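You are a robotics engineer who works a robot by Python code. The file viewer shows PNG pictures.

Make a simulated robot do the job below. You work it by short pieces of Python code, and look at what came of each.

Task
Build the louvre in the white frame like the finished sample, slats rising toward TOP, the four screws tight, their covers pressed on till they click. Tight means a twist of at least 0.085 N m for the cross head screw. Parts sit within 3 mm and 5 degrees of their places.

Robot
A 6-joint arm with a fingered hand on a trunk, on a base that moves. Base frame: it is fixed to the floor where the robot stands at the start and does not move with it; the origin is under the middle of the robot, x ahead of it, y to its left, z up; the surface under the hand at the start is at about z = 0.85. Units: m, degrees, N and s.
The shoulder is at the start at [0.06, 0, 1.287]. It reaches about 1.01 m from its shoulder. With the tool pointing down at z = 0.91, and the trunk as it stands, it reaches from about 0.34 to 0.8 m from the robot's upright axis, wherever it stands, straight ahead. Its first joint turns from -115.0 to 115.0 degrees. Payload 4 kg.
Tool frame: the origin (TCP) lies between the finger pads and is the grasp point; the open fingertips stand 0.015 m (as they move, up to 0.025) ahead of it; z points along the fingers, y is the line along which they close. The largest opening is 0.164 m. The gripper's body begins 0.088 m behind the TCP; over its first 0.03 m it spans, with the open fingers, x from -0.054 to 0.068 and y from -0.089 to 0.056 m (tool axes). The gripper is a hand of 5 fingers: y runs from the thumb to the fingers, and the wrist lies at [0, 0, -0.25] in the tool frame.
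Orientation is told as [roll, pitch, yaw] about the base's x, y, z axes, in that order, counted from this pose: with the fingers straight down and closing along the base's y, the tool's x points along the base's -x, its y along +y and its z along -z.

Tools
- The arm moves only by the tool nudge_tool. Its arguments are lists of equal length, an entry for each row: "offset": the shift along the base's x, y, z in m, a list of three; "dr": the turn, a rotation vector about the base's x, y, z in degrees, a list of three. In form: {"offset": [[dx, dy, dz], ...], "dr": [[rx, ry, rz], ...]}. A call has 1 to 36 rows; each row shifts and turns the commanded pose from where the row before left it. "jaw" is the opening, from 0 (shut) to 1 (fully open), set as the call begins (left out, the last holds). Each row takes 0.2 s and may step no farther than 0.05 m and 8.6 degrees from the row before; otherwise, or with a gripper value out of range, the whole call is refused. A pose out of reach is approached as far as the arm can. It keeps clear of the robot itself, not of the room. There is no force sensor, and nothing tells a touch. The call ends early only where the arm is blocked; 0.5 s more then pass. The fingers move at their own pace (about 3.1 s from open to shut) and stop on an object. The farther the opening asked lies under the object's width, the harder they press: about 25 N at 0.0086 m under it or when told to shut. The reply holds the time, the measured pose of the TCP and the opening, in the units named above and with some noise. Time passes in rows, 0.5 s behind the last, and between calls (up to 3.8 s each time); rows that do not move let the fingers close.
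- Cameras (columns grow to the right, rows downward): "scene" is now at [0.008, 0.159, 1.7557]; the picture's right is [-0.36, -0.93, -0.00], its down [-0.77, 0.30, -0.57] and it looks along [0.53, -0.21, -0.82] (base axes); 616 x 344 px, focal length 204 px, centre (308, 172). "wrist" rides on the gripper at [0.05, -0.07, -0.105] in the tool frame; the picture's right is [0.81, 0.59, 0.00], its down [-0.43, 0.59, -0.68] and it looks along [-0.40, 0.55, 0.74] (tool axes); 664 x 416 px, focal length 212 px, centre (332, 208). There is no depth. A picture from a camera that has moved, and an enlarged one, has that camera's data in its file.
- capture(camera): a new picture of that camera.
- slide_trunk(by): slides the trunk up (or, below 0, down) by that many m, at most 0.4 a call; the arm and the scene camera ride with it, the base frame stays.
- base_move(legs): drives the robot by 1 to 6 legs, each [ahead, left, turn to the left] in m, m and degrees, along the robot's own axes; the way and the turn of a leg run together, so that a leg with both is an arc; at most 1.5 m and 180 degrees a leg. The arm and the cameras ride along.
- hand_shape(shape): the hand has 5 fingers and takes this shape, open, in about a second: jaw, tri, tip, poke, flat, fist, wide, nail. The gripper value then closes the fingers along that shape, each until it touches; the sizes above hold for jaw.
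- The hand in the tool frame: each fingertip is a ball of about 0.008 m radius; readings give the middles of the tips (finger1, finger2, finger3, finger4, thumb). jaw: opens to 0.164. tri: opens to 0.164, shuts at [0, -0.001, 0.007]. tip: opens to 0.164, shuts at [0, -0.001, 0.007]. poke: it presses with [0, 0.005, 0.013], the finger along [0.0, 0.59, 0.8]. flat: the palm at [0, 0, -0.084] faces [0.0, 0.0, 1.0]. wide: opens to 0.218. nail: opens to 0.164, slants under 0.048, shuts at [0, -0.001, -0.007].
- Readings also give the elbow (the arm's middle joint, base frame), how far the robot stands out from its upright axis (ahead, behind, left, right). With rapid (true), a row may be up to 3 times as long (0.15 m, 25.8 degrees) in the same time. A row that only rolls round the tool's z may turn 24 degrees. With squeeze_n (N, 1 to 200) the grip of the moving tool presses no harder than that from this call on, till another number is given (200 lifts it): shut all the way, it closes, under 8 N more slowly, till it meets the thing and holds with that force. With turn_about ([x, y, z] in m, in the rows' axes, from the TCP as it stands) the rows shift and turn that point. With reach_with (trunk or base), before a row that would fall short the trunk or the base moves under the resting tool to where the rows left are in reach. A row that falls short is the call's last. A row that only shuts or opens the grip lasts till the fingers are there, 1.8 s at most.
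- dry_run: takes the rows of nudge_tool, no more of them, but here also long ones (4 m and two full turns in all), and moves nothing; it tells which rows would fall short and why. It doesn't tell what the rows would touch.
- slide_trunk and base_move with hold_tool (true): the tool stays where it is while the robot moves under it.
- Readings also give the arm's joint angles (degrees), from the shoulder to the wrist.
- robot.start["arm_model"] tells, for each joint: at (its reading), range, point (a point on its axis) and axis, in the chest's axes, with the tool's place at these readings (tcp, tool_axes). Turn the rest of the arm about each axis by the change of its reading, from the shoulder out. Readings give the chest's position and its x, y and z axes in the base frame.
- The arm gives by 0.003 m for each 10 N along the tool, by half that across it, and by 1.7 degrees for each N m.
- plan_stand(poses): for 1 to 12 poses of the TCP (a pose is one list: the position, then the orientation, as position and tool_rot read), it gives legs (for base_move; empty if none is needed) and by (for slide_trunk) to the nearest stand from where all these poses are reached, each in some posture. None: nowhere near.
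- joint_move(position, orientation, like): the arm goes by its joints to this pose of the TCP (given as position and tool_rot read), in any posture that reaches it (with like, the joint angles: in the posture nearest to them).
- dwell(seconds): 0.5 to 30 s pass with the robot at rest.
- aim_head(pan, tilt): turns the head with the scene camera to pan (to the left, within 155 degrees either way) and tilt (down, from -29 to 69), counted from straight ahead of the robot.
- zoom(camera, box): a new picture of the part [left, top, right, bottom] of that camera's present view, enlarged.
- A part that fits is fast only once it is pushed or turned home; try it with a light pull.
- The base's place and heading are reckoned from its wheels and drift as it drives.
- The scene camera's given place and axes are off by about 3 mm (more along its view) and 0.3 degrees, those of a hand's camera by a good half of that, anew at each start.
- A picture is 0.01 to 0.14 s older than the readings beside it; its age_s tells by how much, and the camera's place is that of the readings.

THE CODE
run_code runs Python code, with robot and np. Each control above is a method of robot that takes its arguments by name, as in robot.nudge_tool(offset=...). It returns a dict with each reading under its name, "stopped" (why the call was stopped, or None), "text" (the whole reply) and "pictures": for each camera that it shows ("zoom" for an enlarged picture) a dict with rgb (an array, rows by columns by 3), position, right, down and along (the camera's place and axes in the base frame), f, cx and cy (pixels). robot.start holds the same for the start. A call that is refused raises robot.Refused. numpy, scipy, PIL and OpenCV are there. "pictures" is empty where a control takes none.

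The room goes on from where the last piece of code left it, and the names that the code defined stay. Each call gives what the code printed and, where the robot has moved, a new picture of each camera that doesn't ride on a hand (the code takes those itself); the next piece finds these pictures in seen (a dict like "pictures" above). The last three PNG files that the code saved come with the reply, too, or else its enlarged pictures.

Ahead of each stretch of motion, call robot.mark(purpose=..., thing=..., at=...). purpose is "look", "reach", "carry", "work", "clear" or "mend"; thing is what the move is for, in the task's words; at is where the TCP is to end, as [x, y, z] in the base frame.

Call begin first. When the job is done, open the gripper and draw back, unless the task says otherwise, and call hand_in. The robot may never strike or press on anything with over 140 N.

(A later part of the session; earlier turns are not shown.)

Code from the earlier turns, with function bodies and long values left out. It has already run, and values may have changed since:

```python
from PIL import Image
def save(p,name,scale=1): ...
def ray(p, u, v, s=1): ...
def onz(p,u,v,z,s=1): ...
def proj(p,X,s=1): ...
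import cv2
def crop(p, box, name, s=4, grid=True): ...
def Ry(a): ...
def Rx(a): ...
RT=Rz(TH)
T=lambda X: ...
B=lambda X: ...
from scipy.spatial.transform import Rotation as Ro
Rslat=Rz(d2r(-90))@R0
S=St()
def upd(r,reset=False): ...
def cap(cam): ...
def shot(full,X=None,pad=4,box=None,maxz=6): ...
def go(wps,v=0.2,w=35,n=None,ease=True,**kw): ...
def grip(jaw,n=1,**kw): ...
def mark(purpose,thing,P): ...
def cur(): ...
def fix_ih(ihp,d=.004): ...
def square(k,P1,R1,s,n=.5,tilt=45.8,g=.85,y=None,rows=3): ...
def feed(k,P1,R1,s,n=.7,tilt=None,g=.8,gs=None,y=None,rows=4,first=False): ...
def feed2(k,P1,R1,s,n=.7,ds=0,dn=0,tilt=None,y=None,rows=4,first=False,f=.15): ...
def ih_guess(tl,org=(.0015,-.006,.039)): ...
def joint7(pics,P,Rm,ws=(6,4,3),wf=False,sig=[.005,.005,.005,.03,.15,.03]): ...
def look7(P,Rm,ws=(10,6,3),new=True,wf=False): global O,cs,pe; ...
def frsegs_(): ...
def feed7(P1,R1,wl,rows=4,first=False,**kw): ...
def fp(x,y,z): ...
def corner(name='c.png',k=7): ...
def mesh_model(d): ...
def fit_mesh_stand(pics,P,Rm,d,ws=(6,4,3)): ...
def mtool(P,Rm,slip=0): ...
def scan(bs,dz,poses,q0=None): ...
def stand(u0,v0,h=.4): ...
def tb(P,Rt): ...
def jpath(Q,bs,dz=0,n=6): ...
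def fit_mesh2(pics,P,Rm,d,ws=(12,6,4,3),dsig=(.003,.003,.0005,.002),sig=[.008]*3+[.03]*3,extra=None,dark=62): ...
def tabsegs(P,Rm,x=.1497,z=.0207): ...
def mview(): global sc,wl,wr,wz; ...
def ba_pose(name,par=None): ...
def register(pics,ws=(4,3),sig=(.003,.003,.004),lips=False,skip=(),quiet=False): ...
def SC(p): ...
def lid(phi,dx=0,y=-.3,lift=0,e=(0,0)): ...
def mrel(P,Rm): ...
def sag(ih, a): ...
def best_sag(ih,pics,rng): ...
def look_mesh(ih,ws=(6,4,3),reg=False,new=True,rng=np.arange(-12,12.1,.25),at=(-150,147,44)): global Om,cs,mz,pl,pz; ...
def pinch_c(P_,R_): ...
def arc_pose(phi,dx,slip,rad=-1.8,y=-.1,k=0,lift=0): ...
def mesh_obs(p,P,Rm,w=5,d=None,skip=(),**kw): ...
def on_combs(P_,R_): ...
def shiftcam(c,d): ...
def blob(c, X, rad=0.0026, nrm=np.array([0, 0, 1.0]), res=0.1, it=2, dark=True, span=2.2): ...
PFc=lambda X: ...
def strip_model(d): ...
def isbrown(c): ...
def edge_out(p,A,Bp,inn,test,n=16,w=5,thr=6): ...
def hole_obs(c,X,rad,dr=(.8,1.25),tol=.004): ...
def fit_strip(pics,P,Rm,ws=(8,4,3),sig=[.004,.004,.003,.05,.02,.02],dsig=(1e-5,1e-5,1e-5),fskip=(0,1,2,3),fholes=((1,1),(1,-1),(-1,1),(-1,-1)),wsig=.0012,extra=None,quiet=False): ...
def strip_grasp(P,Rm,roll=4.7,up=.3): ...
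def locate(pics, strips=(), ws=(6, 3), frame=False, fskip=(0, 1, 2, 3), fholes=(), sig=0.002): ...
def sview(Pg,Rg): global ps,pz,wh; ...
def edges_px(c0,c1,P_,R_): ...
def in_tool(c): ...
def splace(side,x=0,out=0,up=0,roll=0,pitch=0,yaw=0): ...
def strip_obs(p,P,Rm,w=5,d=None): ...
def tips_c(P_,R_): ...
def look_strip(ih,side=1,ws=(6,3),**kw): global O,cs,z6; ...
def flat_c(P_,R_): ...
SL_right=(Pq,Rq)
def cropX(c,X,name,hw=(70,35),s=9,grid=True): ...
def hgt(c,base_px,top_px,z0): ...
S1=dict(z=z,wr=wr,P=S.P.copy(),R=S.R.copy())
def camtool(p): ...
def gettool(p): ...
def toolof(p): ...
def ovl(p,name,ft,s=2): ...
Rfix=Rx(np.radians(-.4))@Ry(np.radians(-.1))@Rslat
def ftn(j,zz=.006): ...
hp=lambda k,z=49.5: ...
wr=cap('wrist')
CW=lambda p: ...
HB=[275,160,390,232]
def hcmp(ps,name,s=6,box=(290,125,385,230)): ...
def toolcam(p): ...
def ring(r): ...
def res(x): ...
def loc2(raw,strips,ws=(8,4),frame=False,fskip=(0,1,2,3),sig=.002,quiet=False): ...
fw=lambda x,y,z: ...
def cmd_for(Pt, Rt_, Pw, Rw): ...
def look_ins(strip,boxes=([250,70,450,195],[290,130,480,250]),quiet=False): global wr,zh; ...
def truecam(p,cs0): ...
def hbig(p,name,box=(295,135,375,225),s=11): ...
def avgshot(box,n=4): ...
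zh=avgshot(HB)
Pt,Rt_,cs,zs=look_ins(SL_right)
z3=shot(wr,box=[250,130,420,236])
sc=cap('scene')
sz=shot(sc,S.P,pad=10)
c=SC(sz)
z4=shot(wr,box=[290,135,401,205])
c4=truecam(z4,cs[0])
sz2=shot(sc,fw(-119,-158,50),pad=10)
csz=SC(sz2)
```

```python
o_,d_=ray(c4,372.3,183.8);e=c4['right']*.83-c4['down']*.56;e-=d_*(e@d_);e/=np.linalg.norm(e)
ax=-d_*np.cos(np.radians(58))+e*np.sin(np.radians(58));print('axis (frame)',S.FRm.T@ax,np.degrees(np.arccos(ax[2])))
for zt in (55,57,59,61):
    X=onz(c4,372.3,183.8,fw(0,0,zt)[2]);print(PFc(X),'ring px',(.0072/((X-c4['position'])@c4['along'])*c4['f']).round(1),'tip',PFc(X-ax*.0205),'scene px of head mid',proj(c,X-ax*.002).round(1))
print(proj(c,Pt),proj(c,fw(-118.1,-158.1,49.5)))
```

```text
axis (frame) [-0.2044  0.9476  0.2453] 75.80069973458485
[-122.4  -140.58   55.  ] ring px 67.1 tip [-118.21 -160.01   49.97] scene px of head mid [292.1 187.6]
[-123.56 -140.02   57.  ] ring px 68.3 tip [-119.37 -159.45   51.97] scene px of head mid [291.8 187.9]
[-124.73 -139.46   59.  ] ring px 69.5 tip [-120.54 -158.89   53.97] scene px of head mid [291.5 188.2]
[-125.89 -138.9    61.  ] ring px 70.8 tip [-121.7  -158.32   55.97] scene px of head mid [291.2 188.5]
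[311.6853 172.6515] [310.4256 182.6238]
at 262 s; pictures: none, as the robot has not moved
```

```python
P0,R0c=cur()
mark('mend','first screw',P0+[0,0,.03])
go([(P0+[0,0,.03],R0c)],v=.04)
Pt,Rt_,cs,zs=look_ins(SL_right)
z4=shot(wr,box=[290,115,401,185]);c4=truecam(z4,cs[0]);save(z4,'a.png',2);S1['lie']=c4
print(proj(c4,fw(-118.1,-158.1,49.5)))
```

```text
t 263.7 stopped None | TCP(table) [ 0.5074 -0.192   0.9489] cmd-meas mm [4.4 1.6 0.9] rot err [-0.2   0.1   0.04] w 0.0 q [  7.  28.   0. 138.  -3.  14.   6.] chest z 1.2865
  n [[7, 16, 12], [5, 24], [4]] res [[0.0, -0.1, -0.0], [0.0, -0.0], [0.1]]
  true TCP [ 0.509  -0.1918  0.9491] true-pic [ 0.7  1.  -0.5] true-cmd [-2.8 -1.4 -0.7] sd [0.33 0.39 0.41 1.95 1.66 1.43] rot-cmd [ 0.12 -0.15 -0.03]
  tip [-118.22 -157.96   73.39] TCP [-119.25 -157.78   98.88]
[260.1347 243.8496]
at 264 s; pictures: scene, a.png
```

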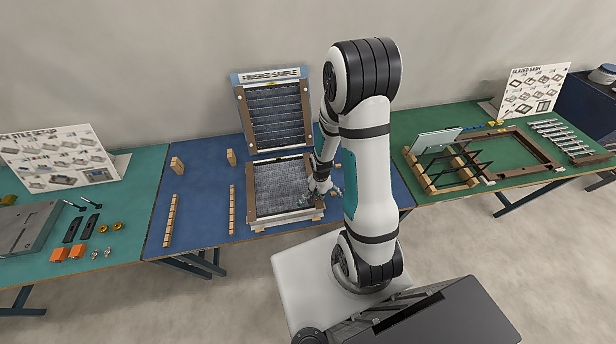

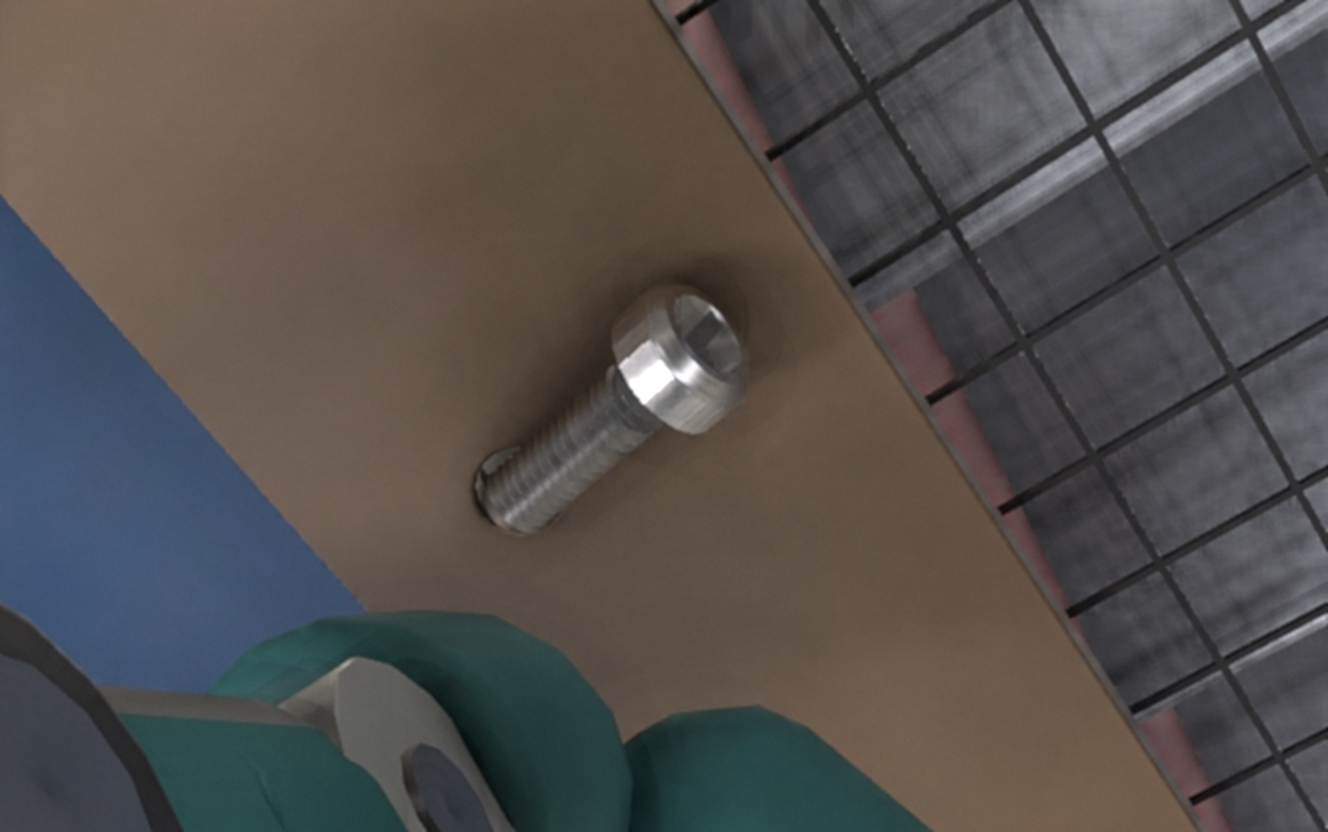

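```python
def screw_rings(top,ax,L=.016,hh=.0044):
    e1=np.cross(ax,[.3,.2,.1]);e1/=np.linalg.norm(e1);e2=np.cross(ax,e1);t=np.linspace(0,2*np.pi,40)
    return [top-ax*d+r*(np.cos(t)[:,None]*e1+np.sin(t)[:,None]*e2) for d,r in((0,.00283),(0,.0036),(.0011,.0045),(hh,.0045),(hh,.0025),(hh+L,.0025))]
def draw_screw(c,top,ax,name,box,s=5,L=.016,extra=()):
    x0,y0,x1,y1=box;im=cv2.resize(c['rgb'][y0:y1,x0:x1],None,fx=s,fy=s,interpolation=cv2.INTER_CUBIC)
    for rg in screw_rings(top,ax,L)+list(extra):
        for q in (proj(c,rg)-[x0,y0])*s: cv2.circle(im,(int(q[0]),int(q[1])),1,(255,255,0),-1)
    Image.fromarray(im).save(name)
top=onz(c4,354.5,168,fw(0,0,54.7)[2]);tip=onz(c4,256,251.5,fw(0,0,51)[2]);print(PFc(top),PFc(tip),np.linalg.norm(top-tip))
ax=(top-tip)/np.linalg.norm(top-tip);print(S.FRm.T@ax)
draw_screw(c4,top,ax,'a.png',(210,120,410,290),s=6,extra=[fw(-118.1,-158.1,49.5)+ring(.0031)[::8]])
```

```text
[-122.37 -140.56   54.7 ] [-118.19 -158.73   51.  ] 0.019005690282541735
[-0.2201  0.9559  0.1947]
at 264 s; pictures: a.png
```

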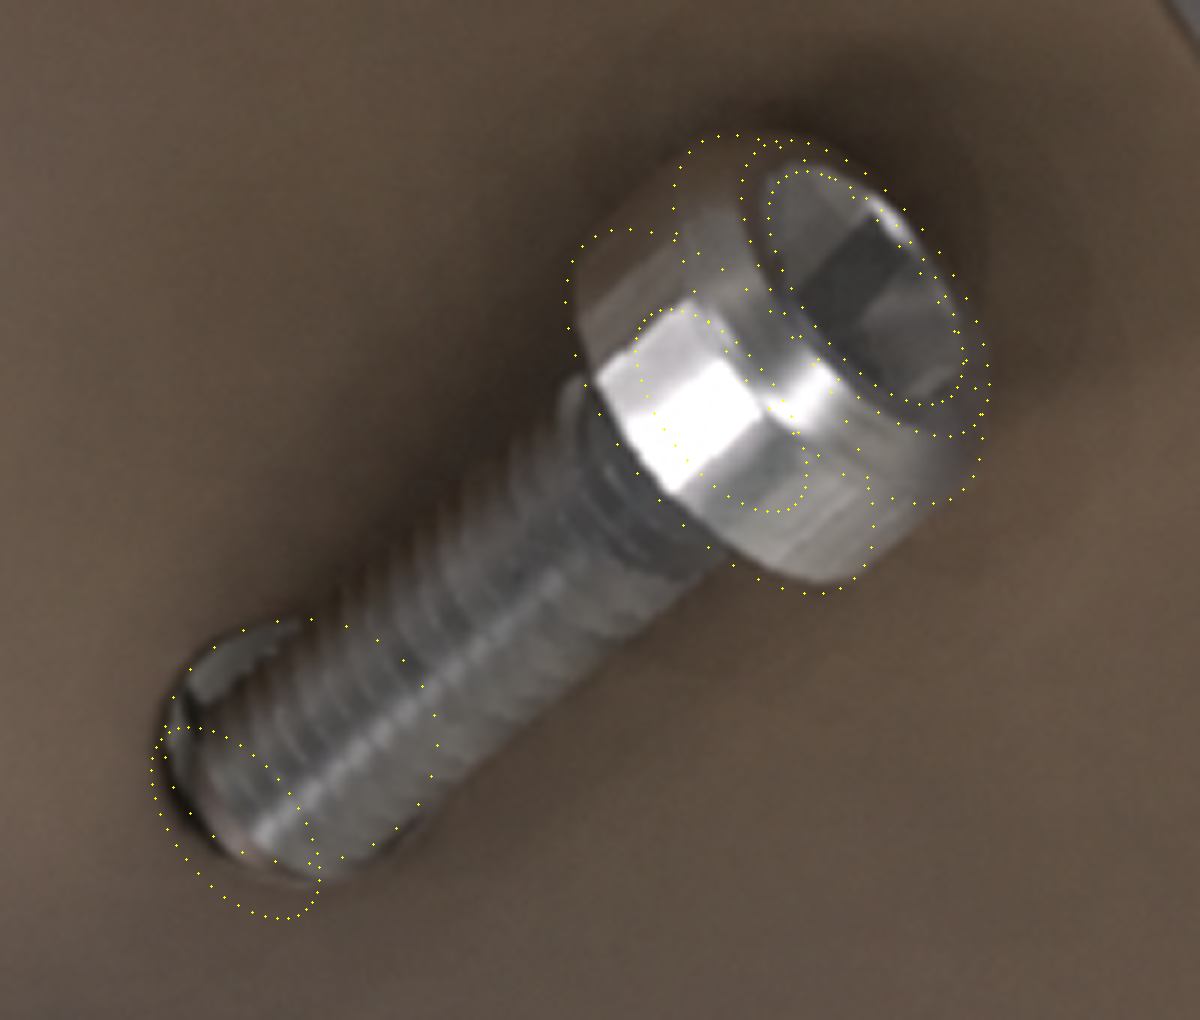

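```python
LIE=dict(top=top.copy(),ax=ax.copy())
Rg=Rfix.copy()
PS=lambda i:np.array([.5372,-.4323-.04*i,.8815])
P0,R0c=cur();Ph=PS(1)+[0,0,.011]
mark('reach','second screw',PS(1))
go([(P0+[.008,-.10,.0],Rg),(Ph+[-.002,.03,.035],Rg),(Ph+[0,.001,.016],Rg),(Ph,Rg)],v=.2,jaw=.11,squeeze_n=5)
wr=cap('wrist');zh=shot(wr,box=[275,140,390,212]);save(zh,'a.png',2);Pt,Rt_=toolof(zh);print(T(Pt))
tc=toolcam(zh);print([proj(tc,[0,0,z_]).round(1)*2 for z_ in(.0143,.0262)])
```

```text
t 267.0 stopped None | TCP(table) [ 0.5351 -0.4743  0.8895] cmd-meas mm [2.1 2.  3. ] rot err [ 0.   -0.1  -0.05] w 0.0186 q [ 46.  45.   0. 115.  -1.  20. -35.] chest z 1.2863
[ 0.5344 -0.4749  0.8891]
[array([668.6, 478. ]), array([667.8, 367.6])]
at 267 s; pictures: scene, a.png
```

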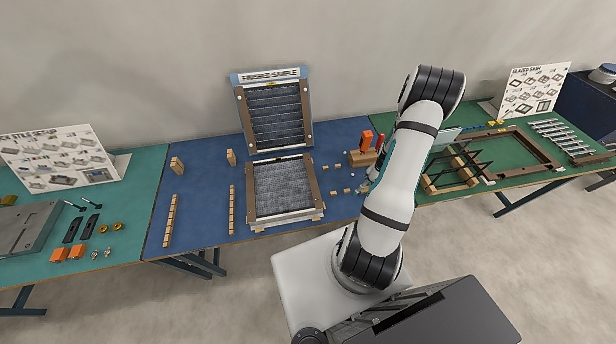

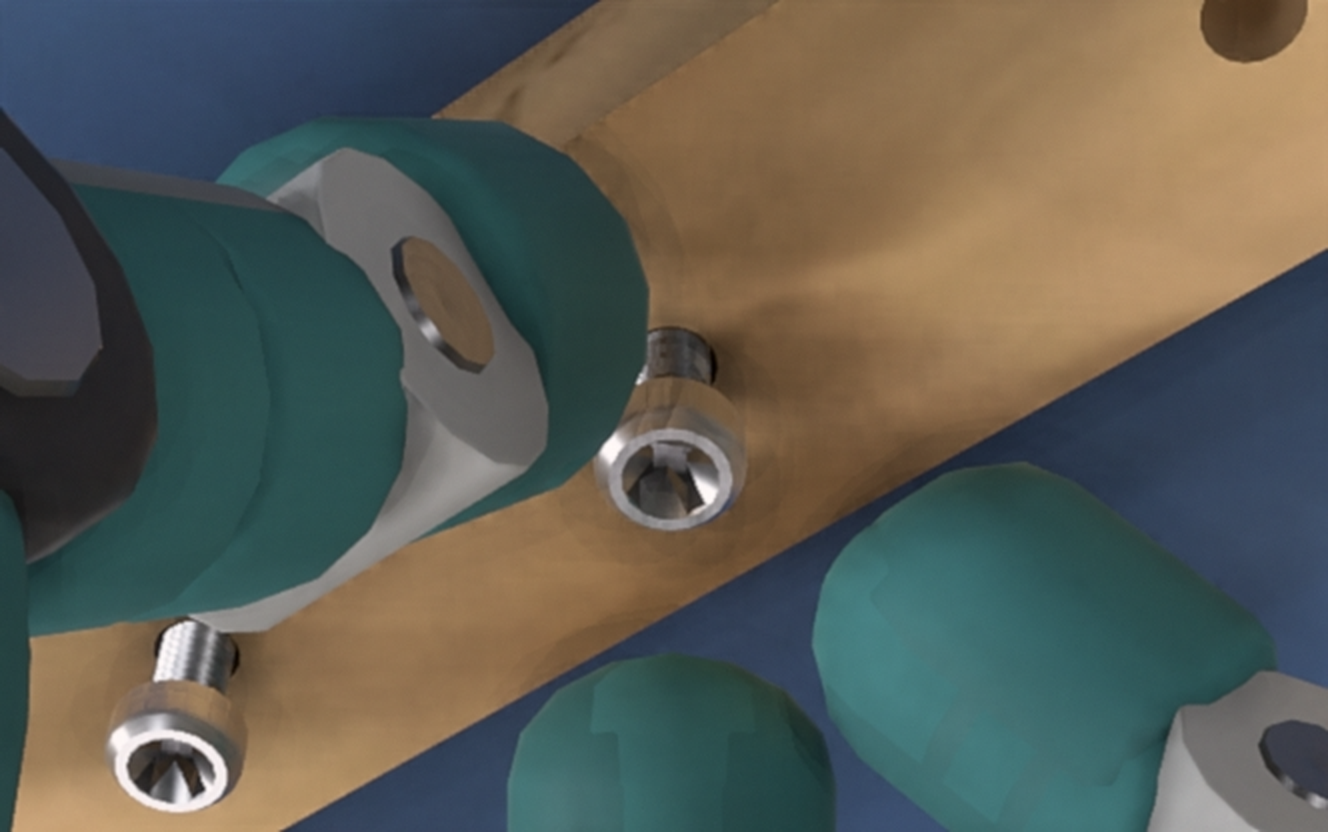

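```python
t0=toolcam(S1['z2'])
a=onz(t0,335.4,184.5,.0033);b=onz(t0,154/2,660/2,.0033);print('pitch at 3.3',np.linalg.norm(a-b),a,b)
for zt in (.011,.012,.013,.014):
    a=onz(tc,671/2,479/2,zt);b=onz(tc,172/2,770/2,zt);h=onz(tc,1253/2,14/2,zt+.0118);h2=onz(tc,672/2,365/2,zt+.0118);print(zt,(a*1000).round(2),np.linalg.norm(a-b).round(5),np.linalg.norm((h-h2)[:2]).round(5),(h2*1000).round(2))
print(np.degrees(T(Ro.from_matrix(Rt_@(RT@Rslat).T).as_rotvec())))
```

```text
pitch at 3.3 0.03969261650393748 [-0.0002  0.0005  0.0033] [-0.0399  0.0003  0.0033]
0.011 [ 1.43 -1.76 11.  ] 0.03911 0.03911 [ 1.59 -1.8  22.8 ]
0.012 [ 1.02 -1.19 12.  ] 0.03945 0.03942 [ 1.22 -1.27 23.8 ]
0.013 [ 0.61 -0.61 13.  ] 0.03978 0.03972 [ 0.85 -0.74 24.8 ]
0.014 [ 0.2  -0.03 14.  ] 0.04012 0.04003 [ 0.48 -0.22 25.8 ]
[-0.3752 -0.137  -0.06  ]
at 267 s; pictures: none, as the robot has not moved
```

```python
P0,R0c=cur();Rg=Rx(np.radians(.3))@Ry(np.radians(.1))@R0c
go([(P0+np.array([-1.4,.9,-9.4])/1000,Rg)],v=.025)
def look_block(name='a.png'):
    global wr,zh,tc
    wr=cap('wrist');zh=shot(wr,box=HB);tc=toolcam(zh);im=cv2.resize(zh['rgb'],None,fx=2,fy=2,interpolation=cv2.INTER_CUBIC)
    for X in np.array([-.0003,.0008,.0033])+ring(.0036)[::6]:
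        q=proj(tc,X)*2;cv2.circle(im,(int(q[0]),int(q[1])),1,(255,255,0),-1)
    Image.fromarray(im).save(name);print(T(toolof(zh)[0]))
look_block()
```

```text
t 268.1 stopped None | TCP(table) [ 0.5335 -0.4728  0.8811] cmd-meas mm [2.3 1.4 2. ] rot err [-0.3   0.    0.05] w 0.0186 q [ 46.  46.   0. 114.   1.  19. -37.] chest z 1.2863
[ 0.5319 -0.4741  0.8812]
at 268 s; pictures: scene, a.png
```

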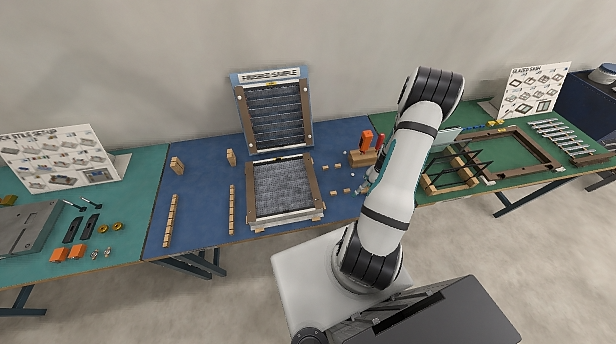

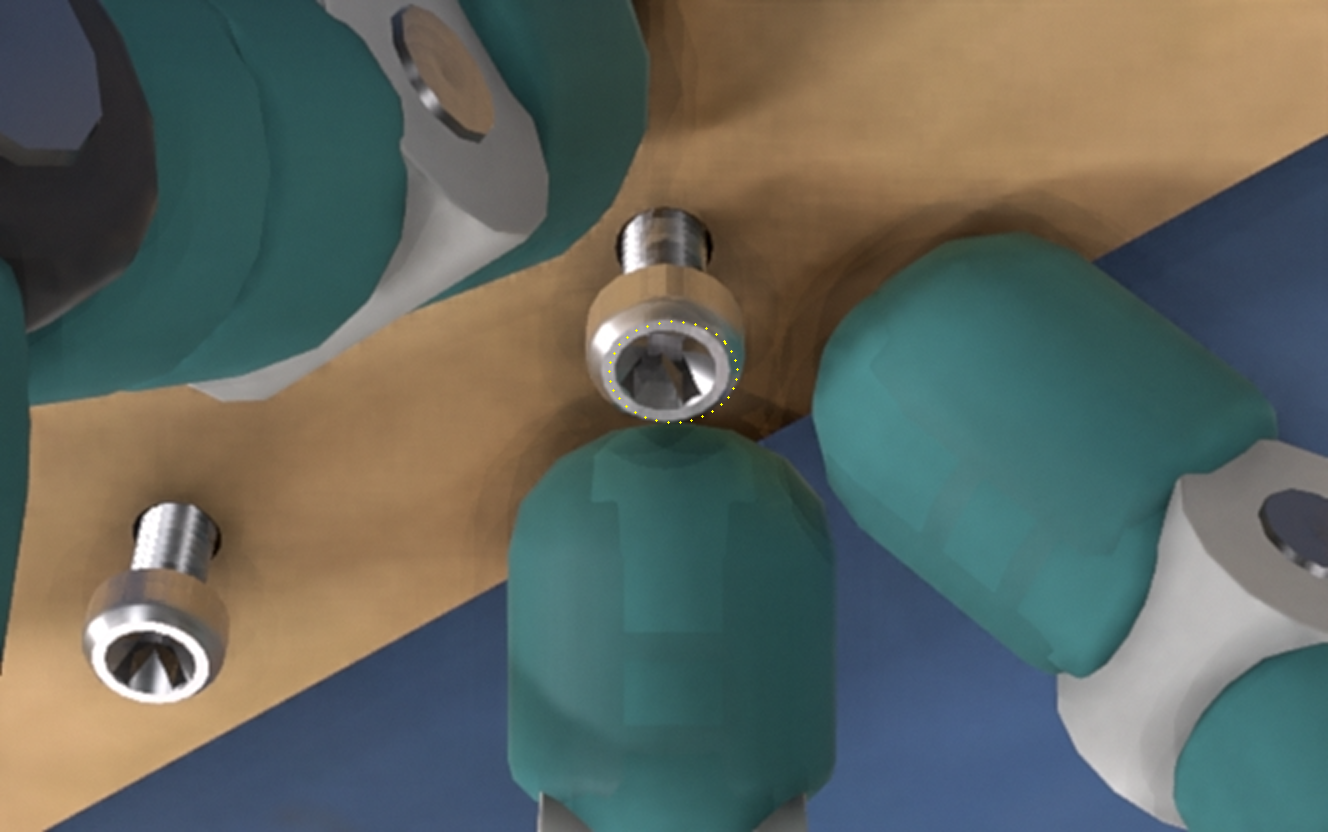

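```python
P0,R0c=cur()
go([(P0+np.array([-.6,.2,-1.1])/1000,R0c)],n=1,ease=False)
look_block()
```

```text
t 268.6 stopped None | TCP(table) [ 0.5312 -0.4722  0.8812] cmd-meas mm [4.  1.  0.8] rot err [-0.3   0.1   0.05] w 0.0187 q [ 46.  46.   0. 114.   1.  19. -37.] chest z 1.2864
[ 0.5316 -0.4721  0.8816]
at 269 s; pictures: scene, a.png
```

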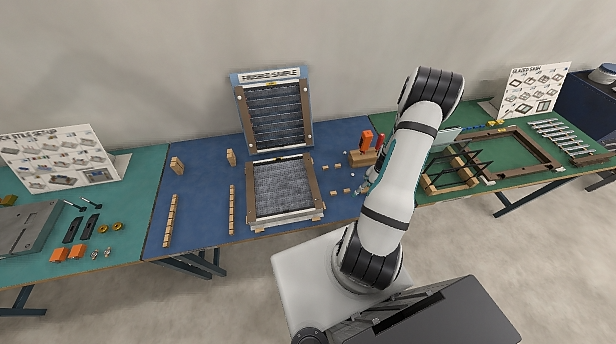

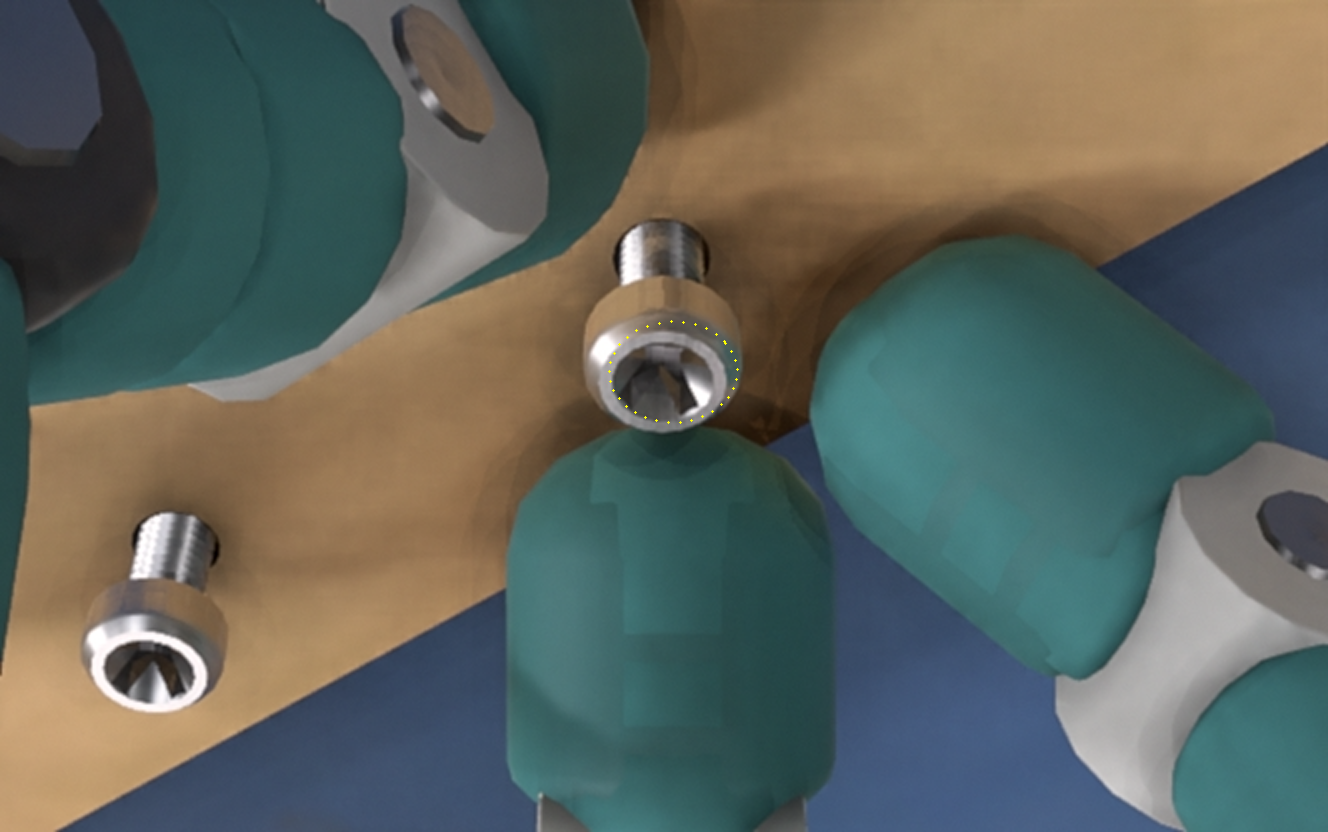

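```python
S2=dict(ref=zh)
grip(0,n=4,squeeze_n=5)
wr=cap('wrist');S2['g']=shot(wr,box=HB);print(S.r['fingertips'])
hcmp([S2['ref'],S2['g']],'b.png',s=7,box=(290,110,380,225))
```

```text
t 270.3 stopped None | TCP(table) [ 0.5308 -0.4718  0.8816] cmd-meas mm [4.4 0.6 0.4] rot err [-0.3   0.    0.15] w 0.0051 q [ 46.  46.   0. 115.   1.  19. -36.] chest z 1.2864
[[0.1002, -0.0321, -0.001], [0.0057, 0.0079, 0.0065], [-0.0067, 0.008, 0.0069], [-0.1009, -0.0328, -0.0009], [0.0001, -0.0109, 0.0071]]
at 270 s; pictures: scene, t.png, b.png
```

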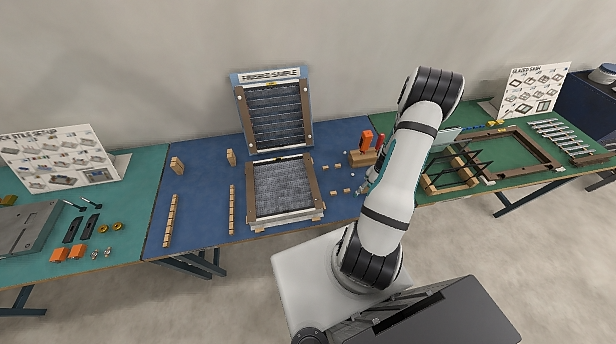

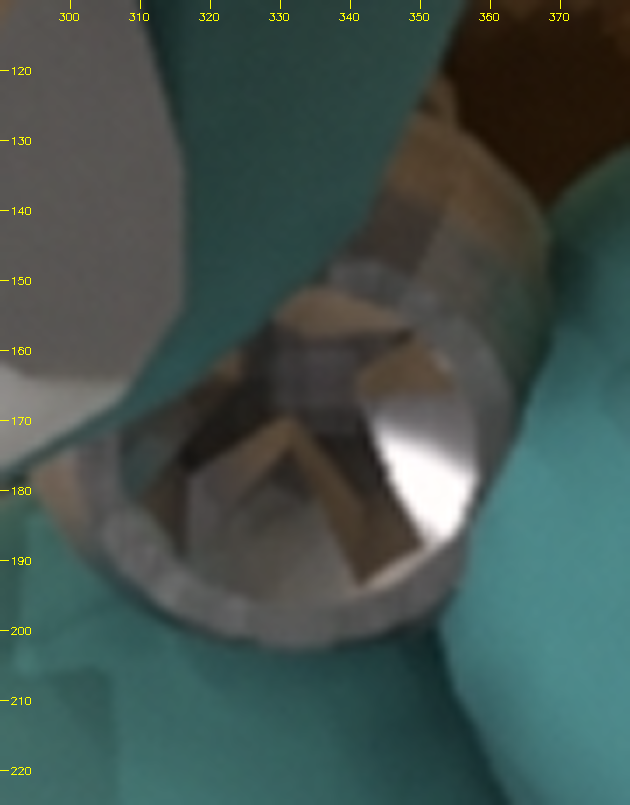

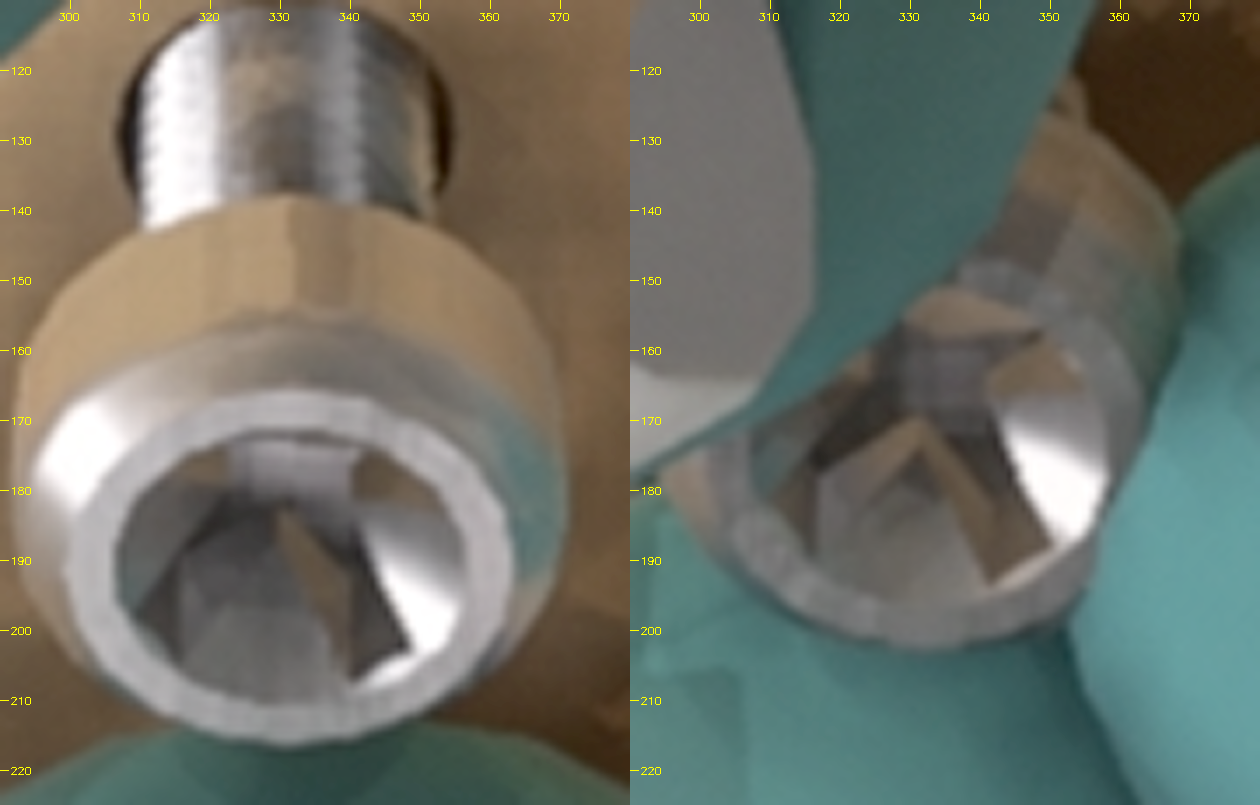

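```python
mark('carry','second screw',T(hp('NL'))+[0,0,.016])
P0,R0c=cur()
go([(P0+[0,0,.022],R0c)],v=.035)
wr=cap('wrist');S2['l']=shot(wr,box=HB);print(S.r['fingertips'])
hcmp([S2['g'],S2['l']],'b.png',s=7,box=(290,110,380,225))
sc=cap('scene');z5=shot(sc,B([.55,.2,.88]),pad=45);save(z5,'a.png',2)
```

```text
t 271.7 stopped None | TCP(table) [ 0.5312 -0.4726  0.9028] cmd-meas mm [4.  1.4 1.2] rot err [-0.3   0.1   0.05] w 0.0053 q [ 46.  43.   0. 116.   1.  21. -37.] chest z 1.2863
[[0.0925, -0.0302, 0.0026], [0.0046, 0.0074, 0.0062], [-0.0056, 0.0081, 0.0058], [-0.0979, -0.0317, 0.0009], [-0.0008, -0.0098, 0.0054]]
at 272 s; pictures: scene, t.png, b.png, a.png
```

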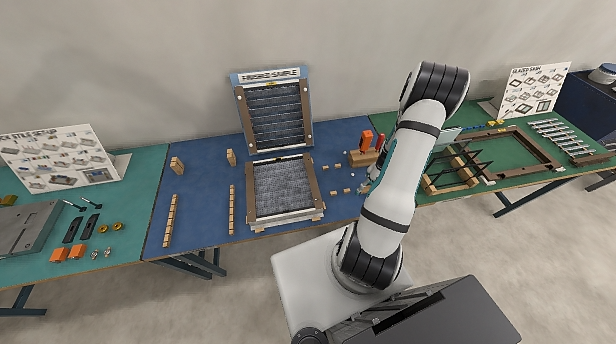

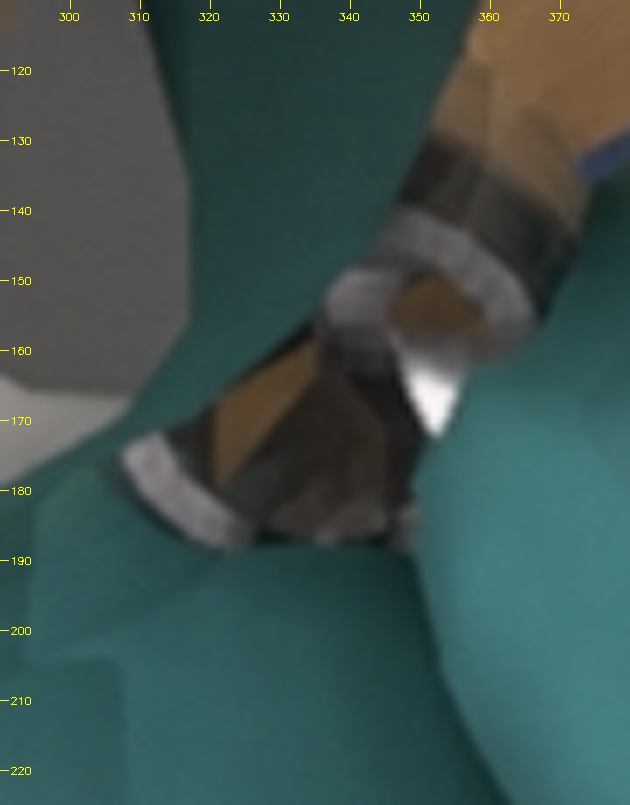

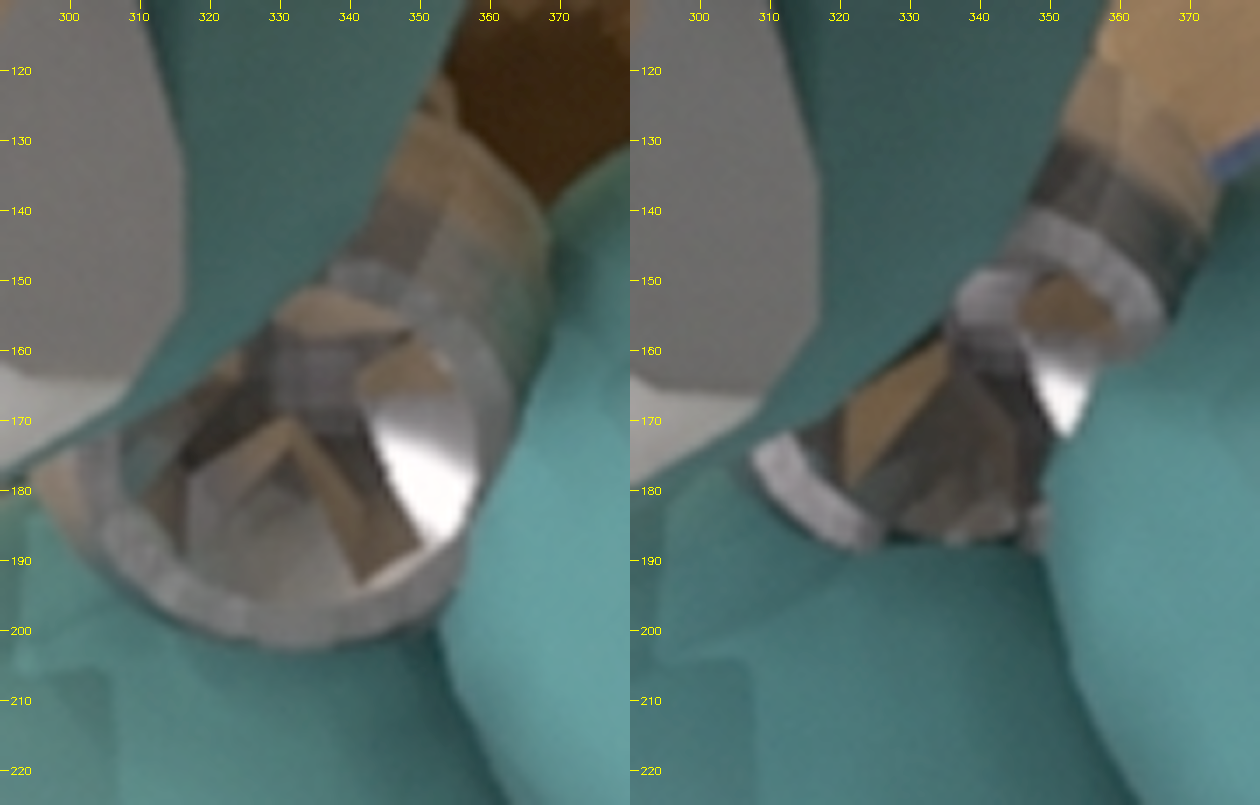

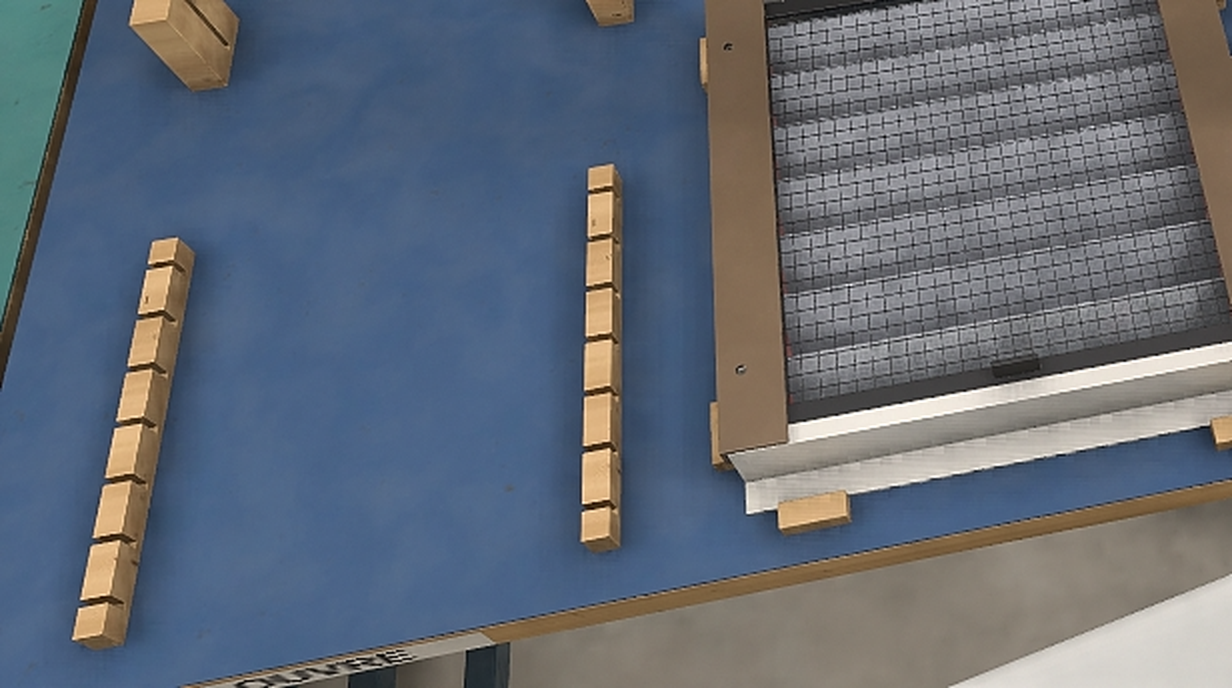

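```python
r=robot.dwell(seconds=1.5);upd(r);print(r['gripper_width'],r['fingertips'])
wr=cap('wrist');S2['l2']=shot(wr,box=HB)
hcmp([S2['l'],S2['l2']],'b.png',s=7,box=(290,110,380,225))
z3=shot(wr,box=[260,125,420,225]);save(z3,'a.png',2)
```

```text
0.0054 [[0.0925, -0.0302, 0.0026], [0.0046, 0.0074, 0.0062], [-0.0045, 0.007, 0.0064], [-0.0979, -0.0317, 0.0009], [-0.0008, -0.0098, 0.0054]]
at 273 s; pictures: scene, t.png, b.png, a.png
```

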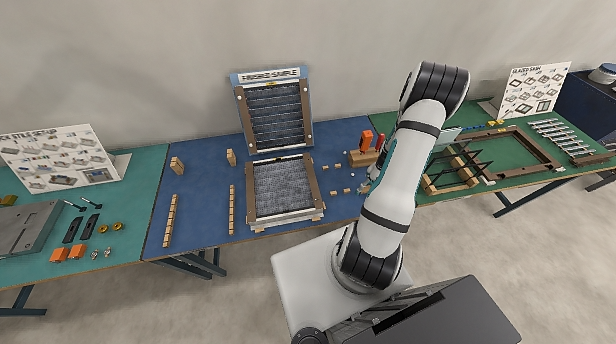

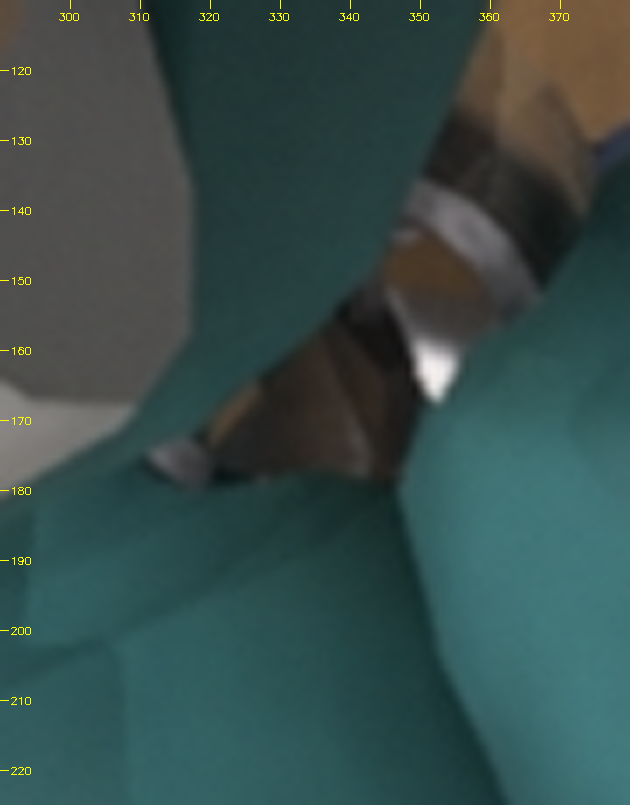

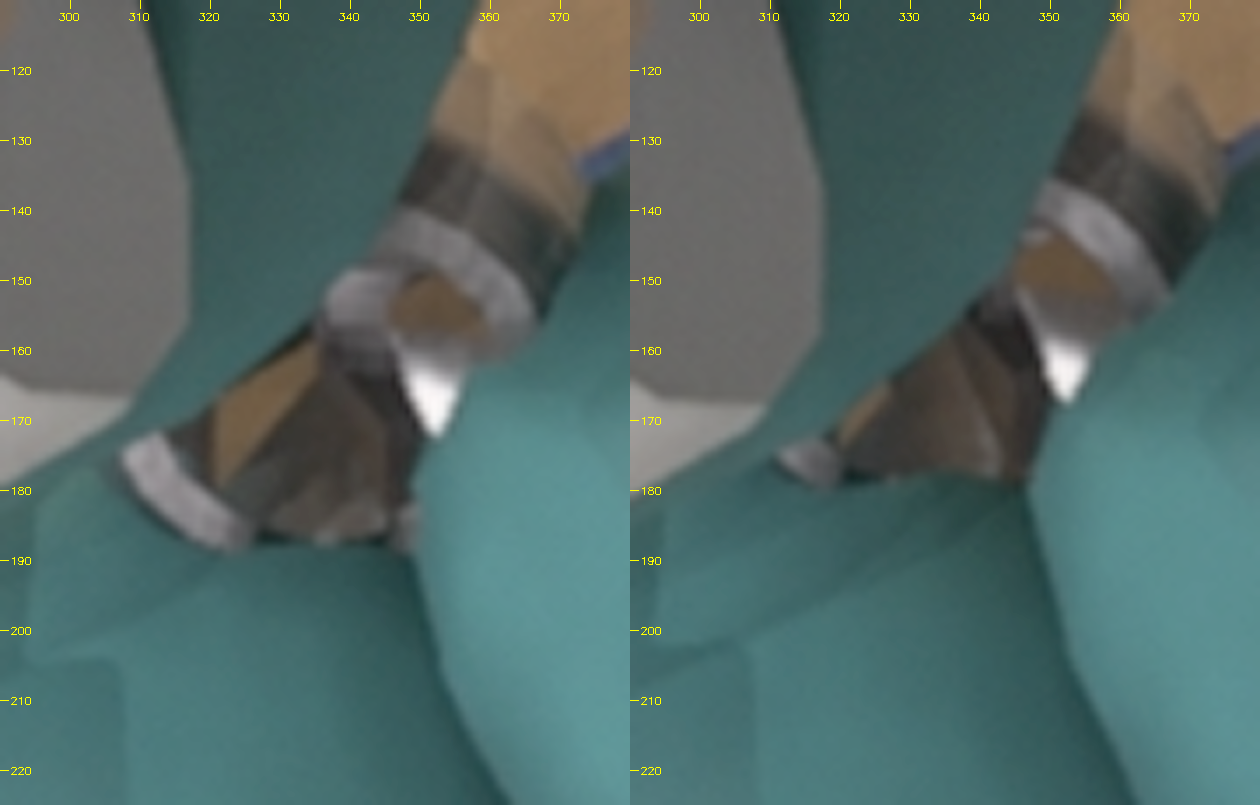

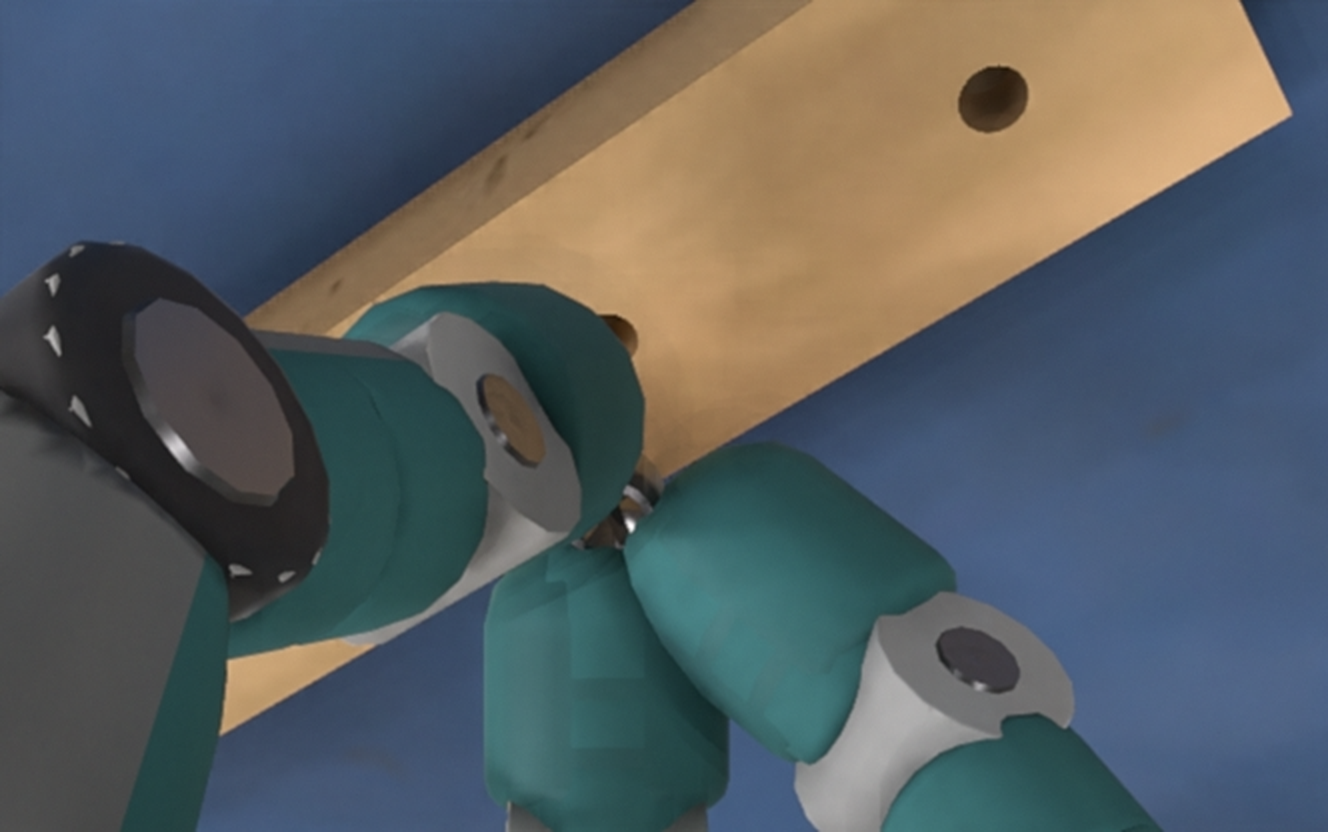

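```python
t3=toolcam(z3)
for zt in (.035,.036,.037,.038):
    h=onz(t3,993/2,99/2,zt);h2=onz(t3,605.5/2,342/2,zt);print(zt,(h*1000).round(2),(h2*1000).round(2),np.linalg.norm(h-h2).round(5))
crop(z3,(270,135,340,200),'a.png',10)
hbig(S2['l2'],'b.png',box=(295,105,385,200),s=10)
```

```text
0.035 [39.18  0.6  35.  ] [-0.23  0.53 35.  ] 0.03941
0.036 [39.11  1.1  36.  ] [-0.59  1.03 36.  ] 0.0397
0.037 [39.04  1.6  37.  ] [-0.94  1.53 37.  ] 0.03998
0.038 [38.97  2.09 38.  ] [-1.29  2.02 38.  ] 0.04026
at 273 s; pictures: a.png, t.png, b.png
```

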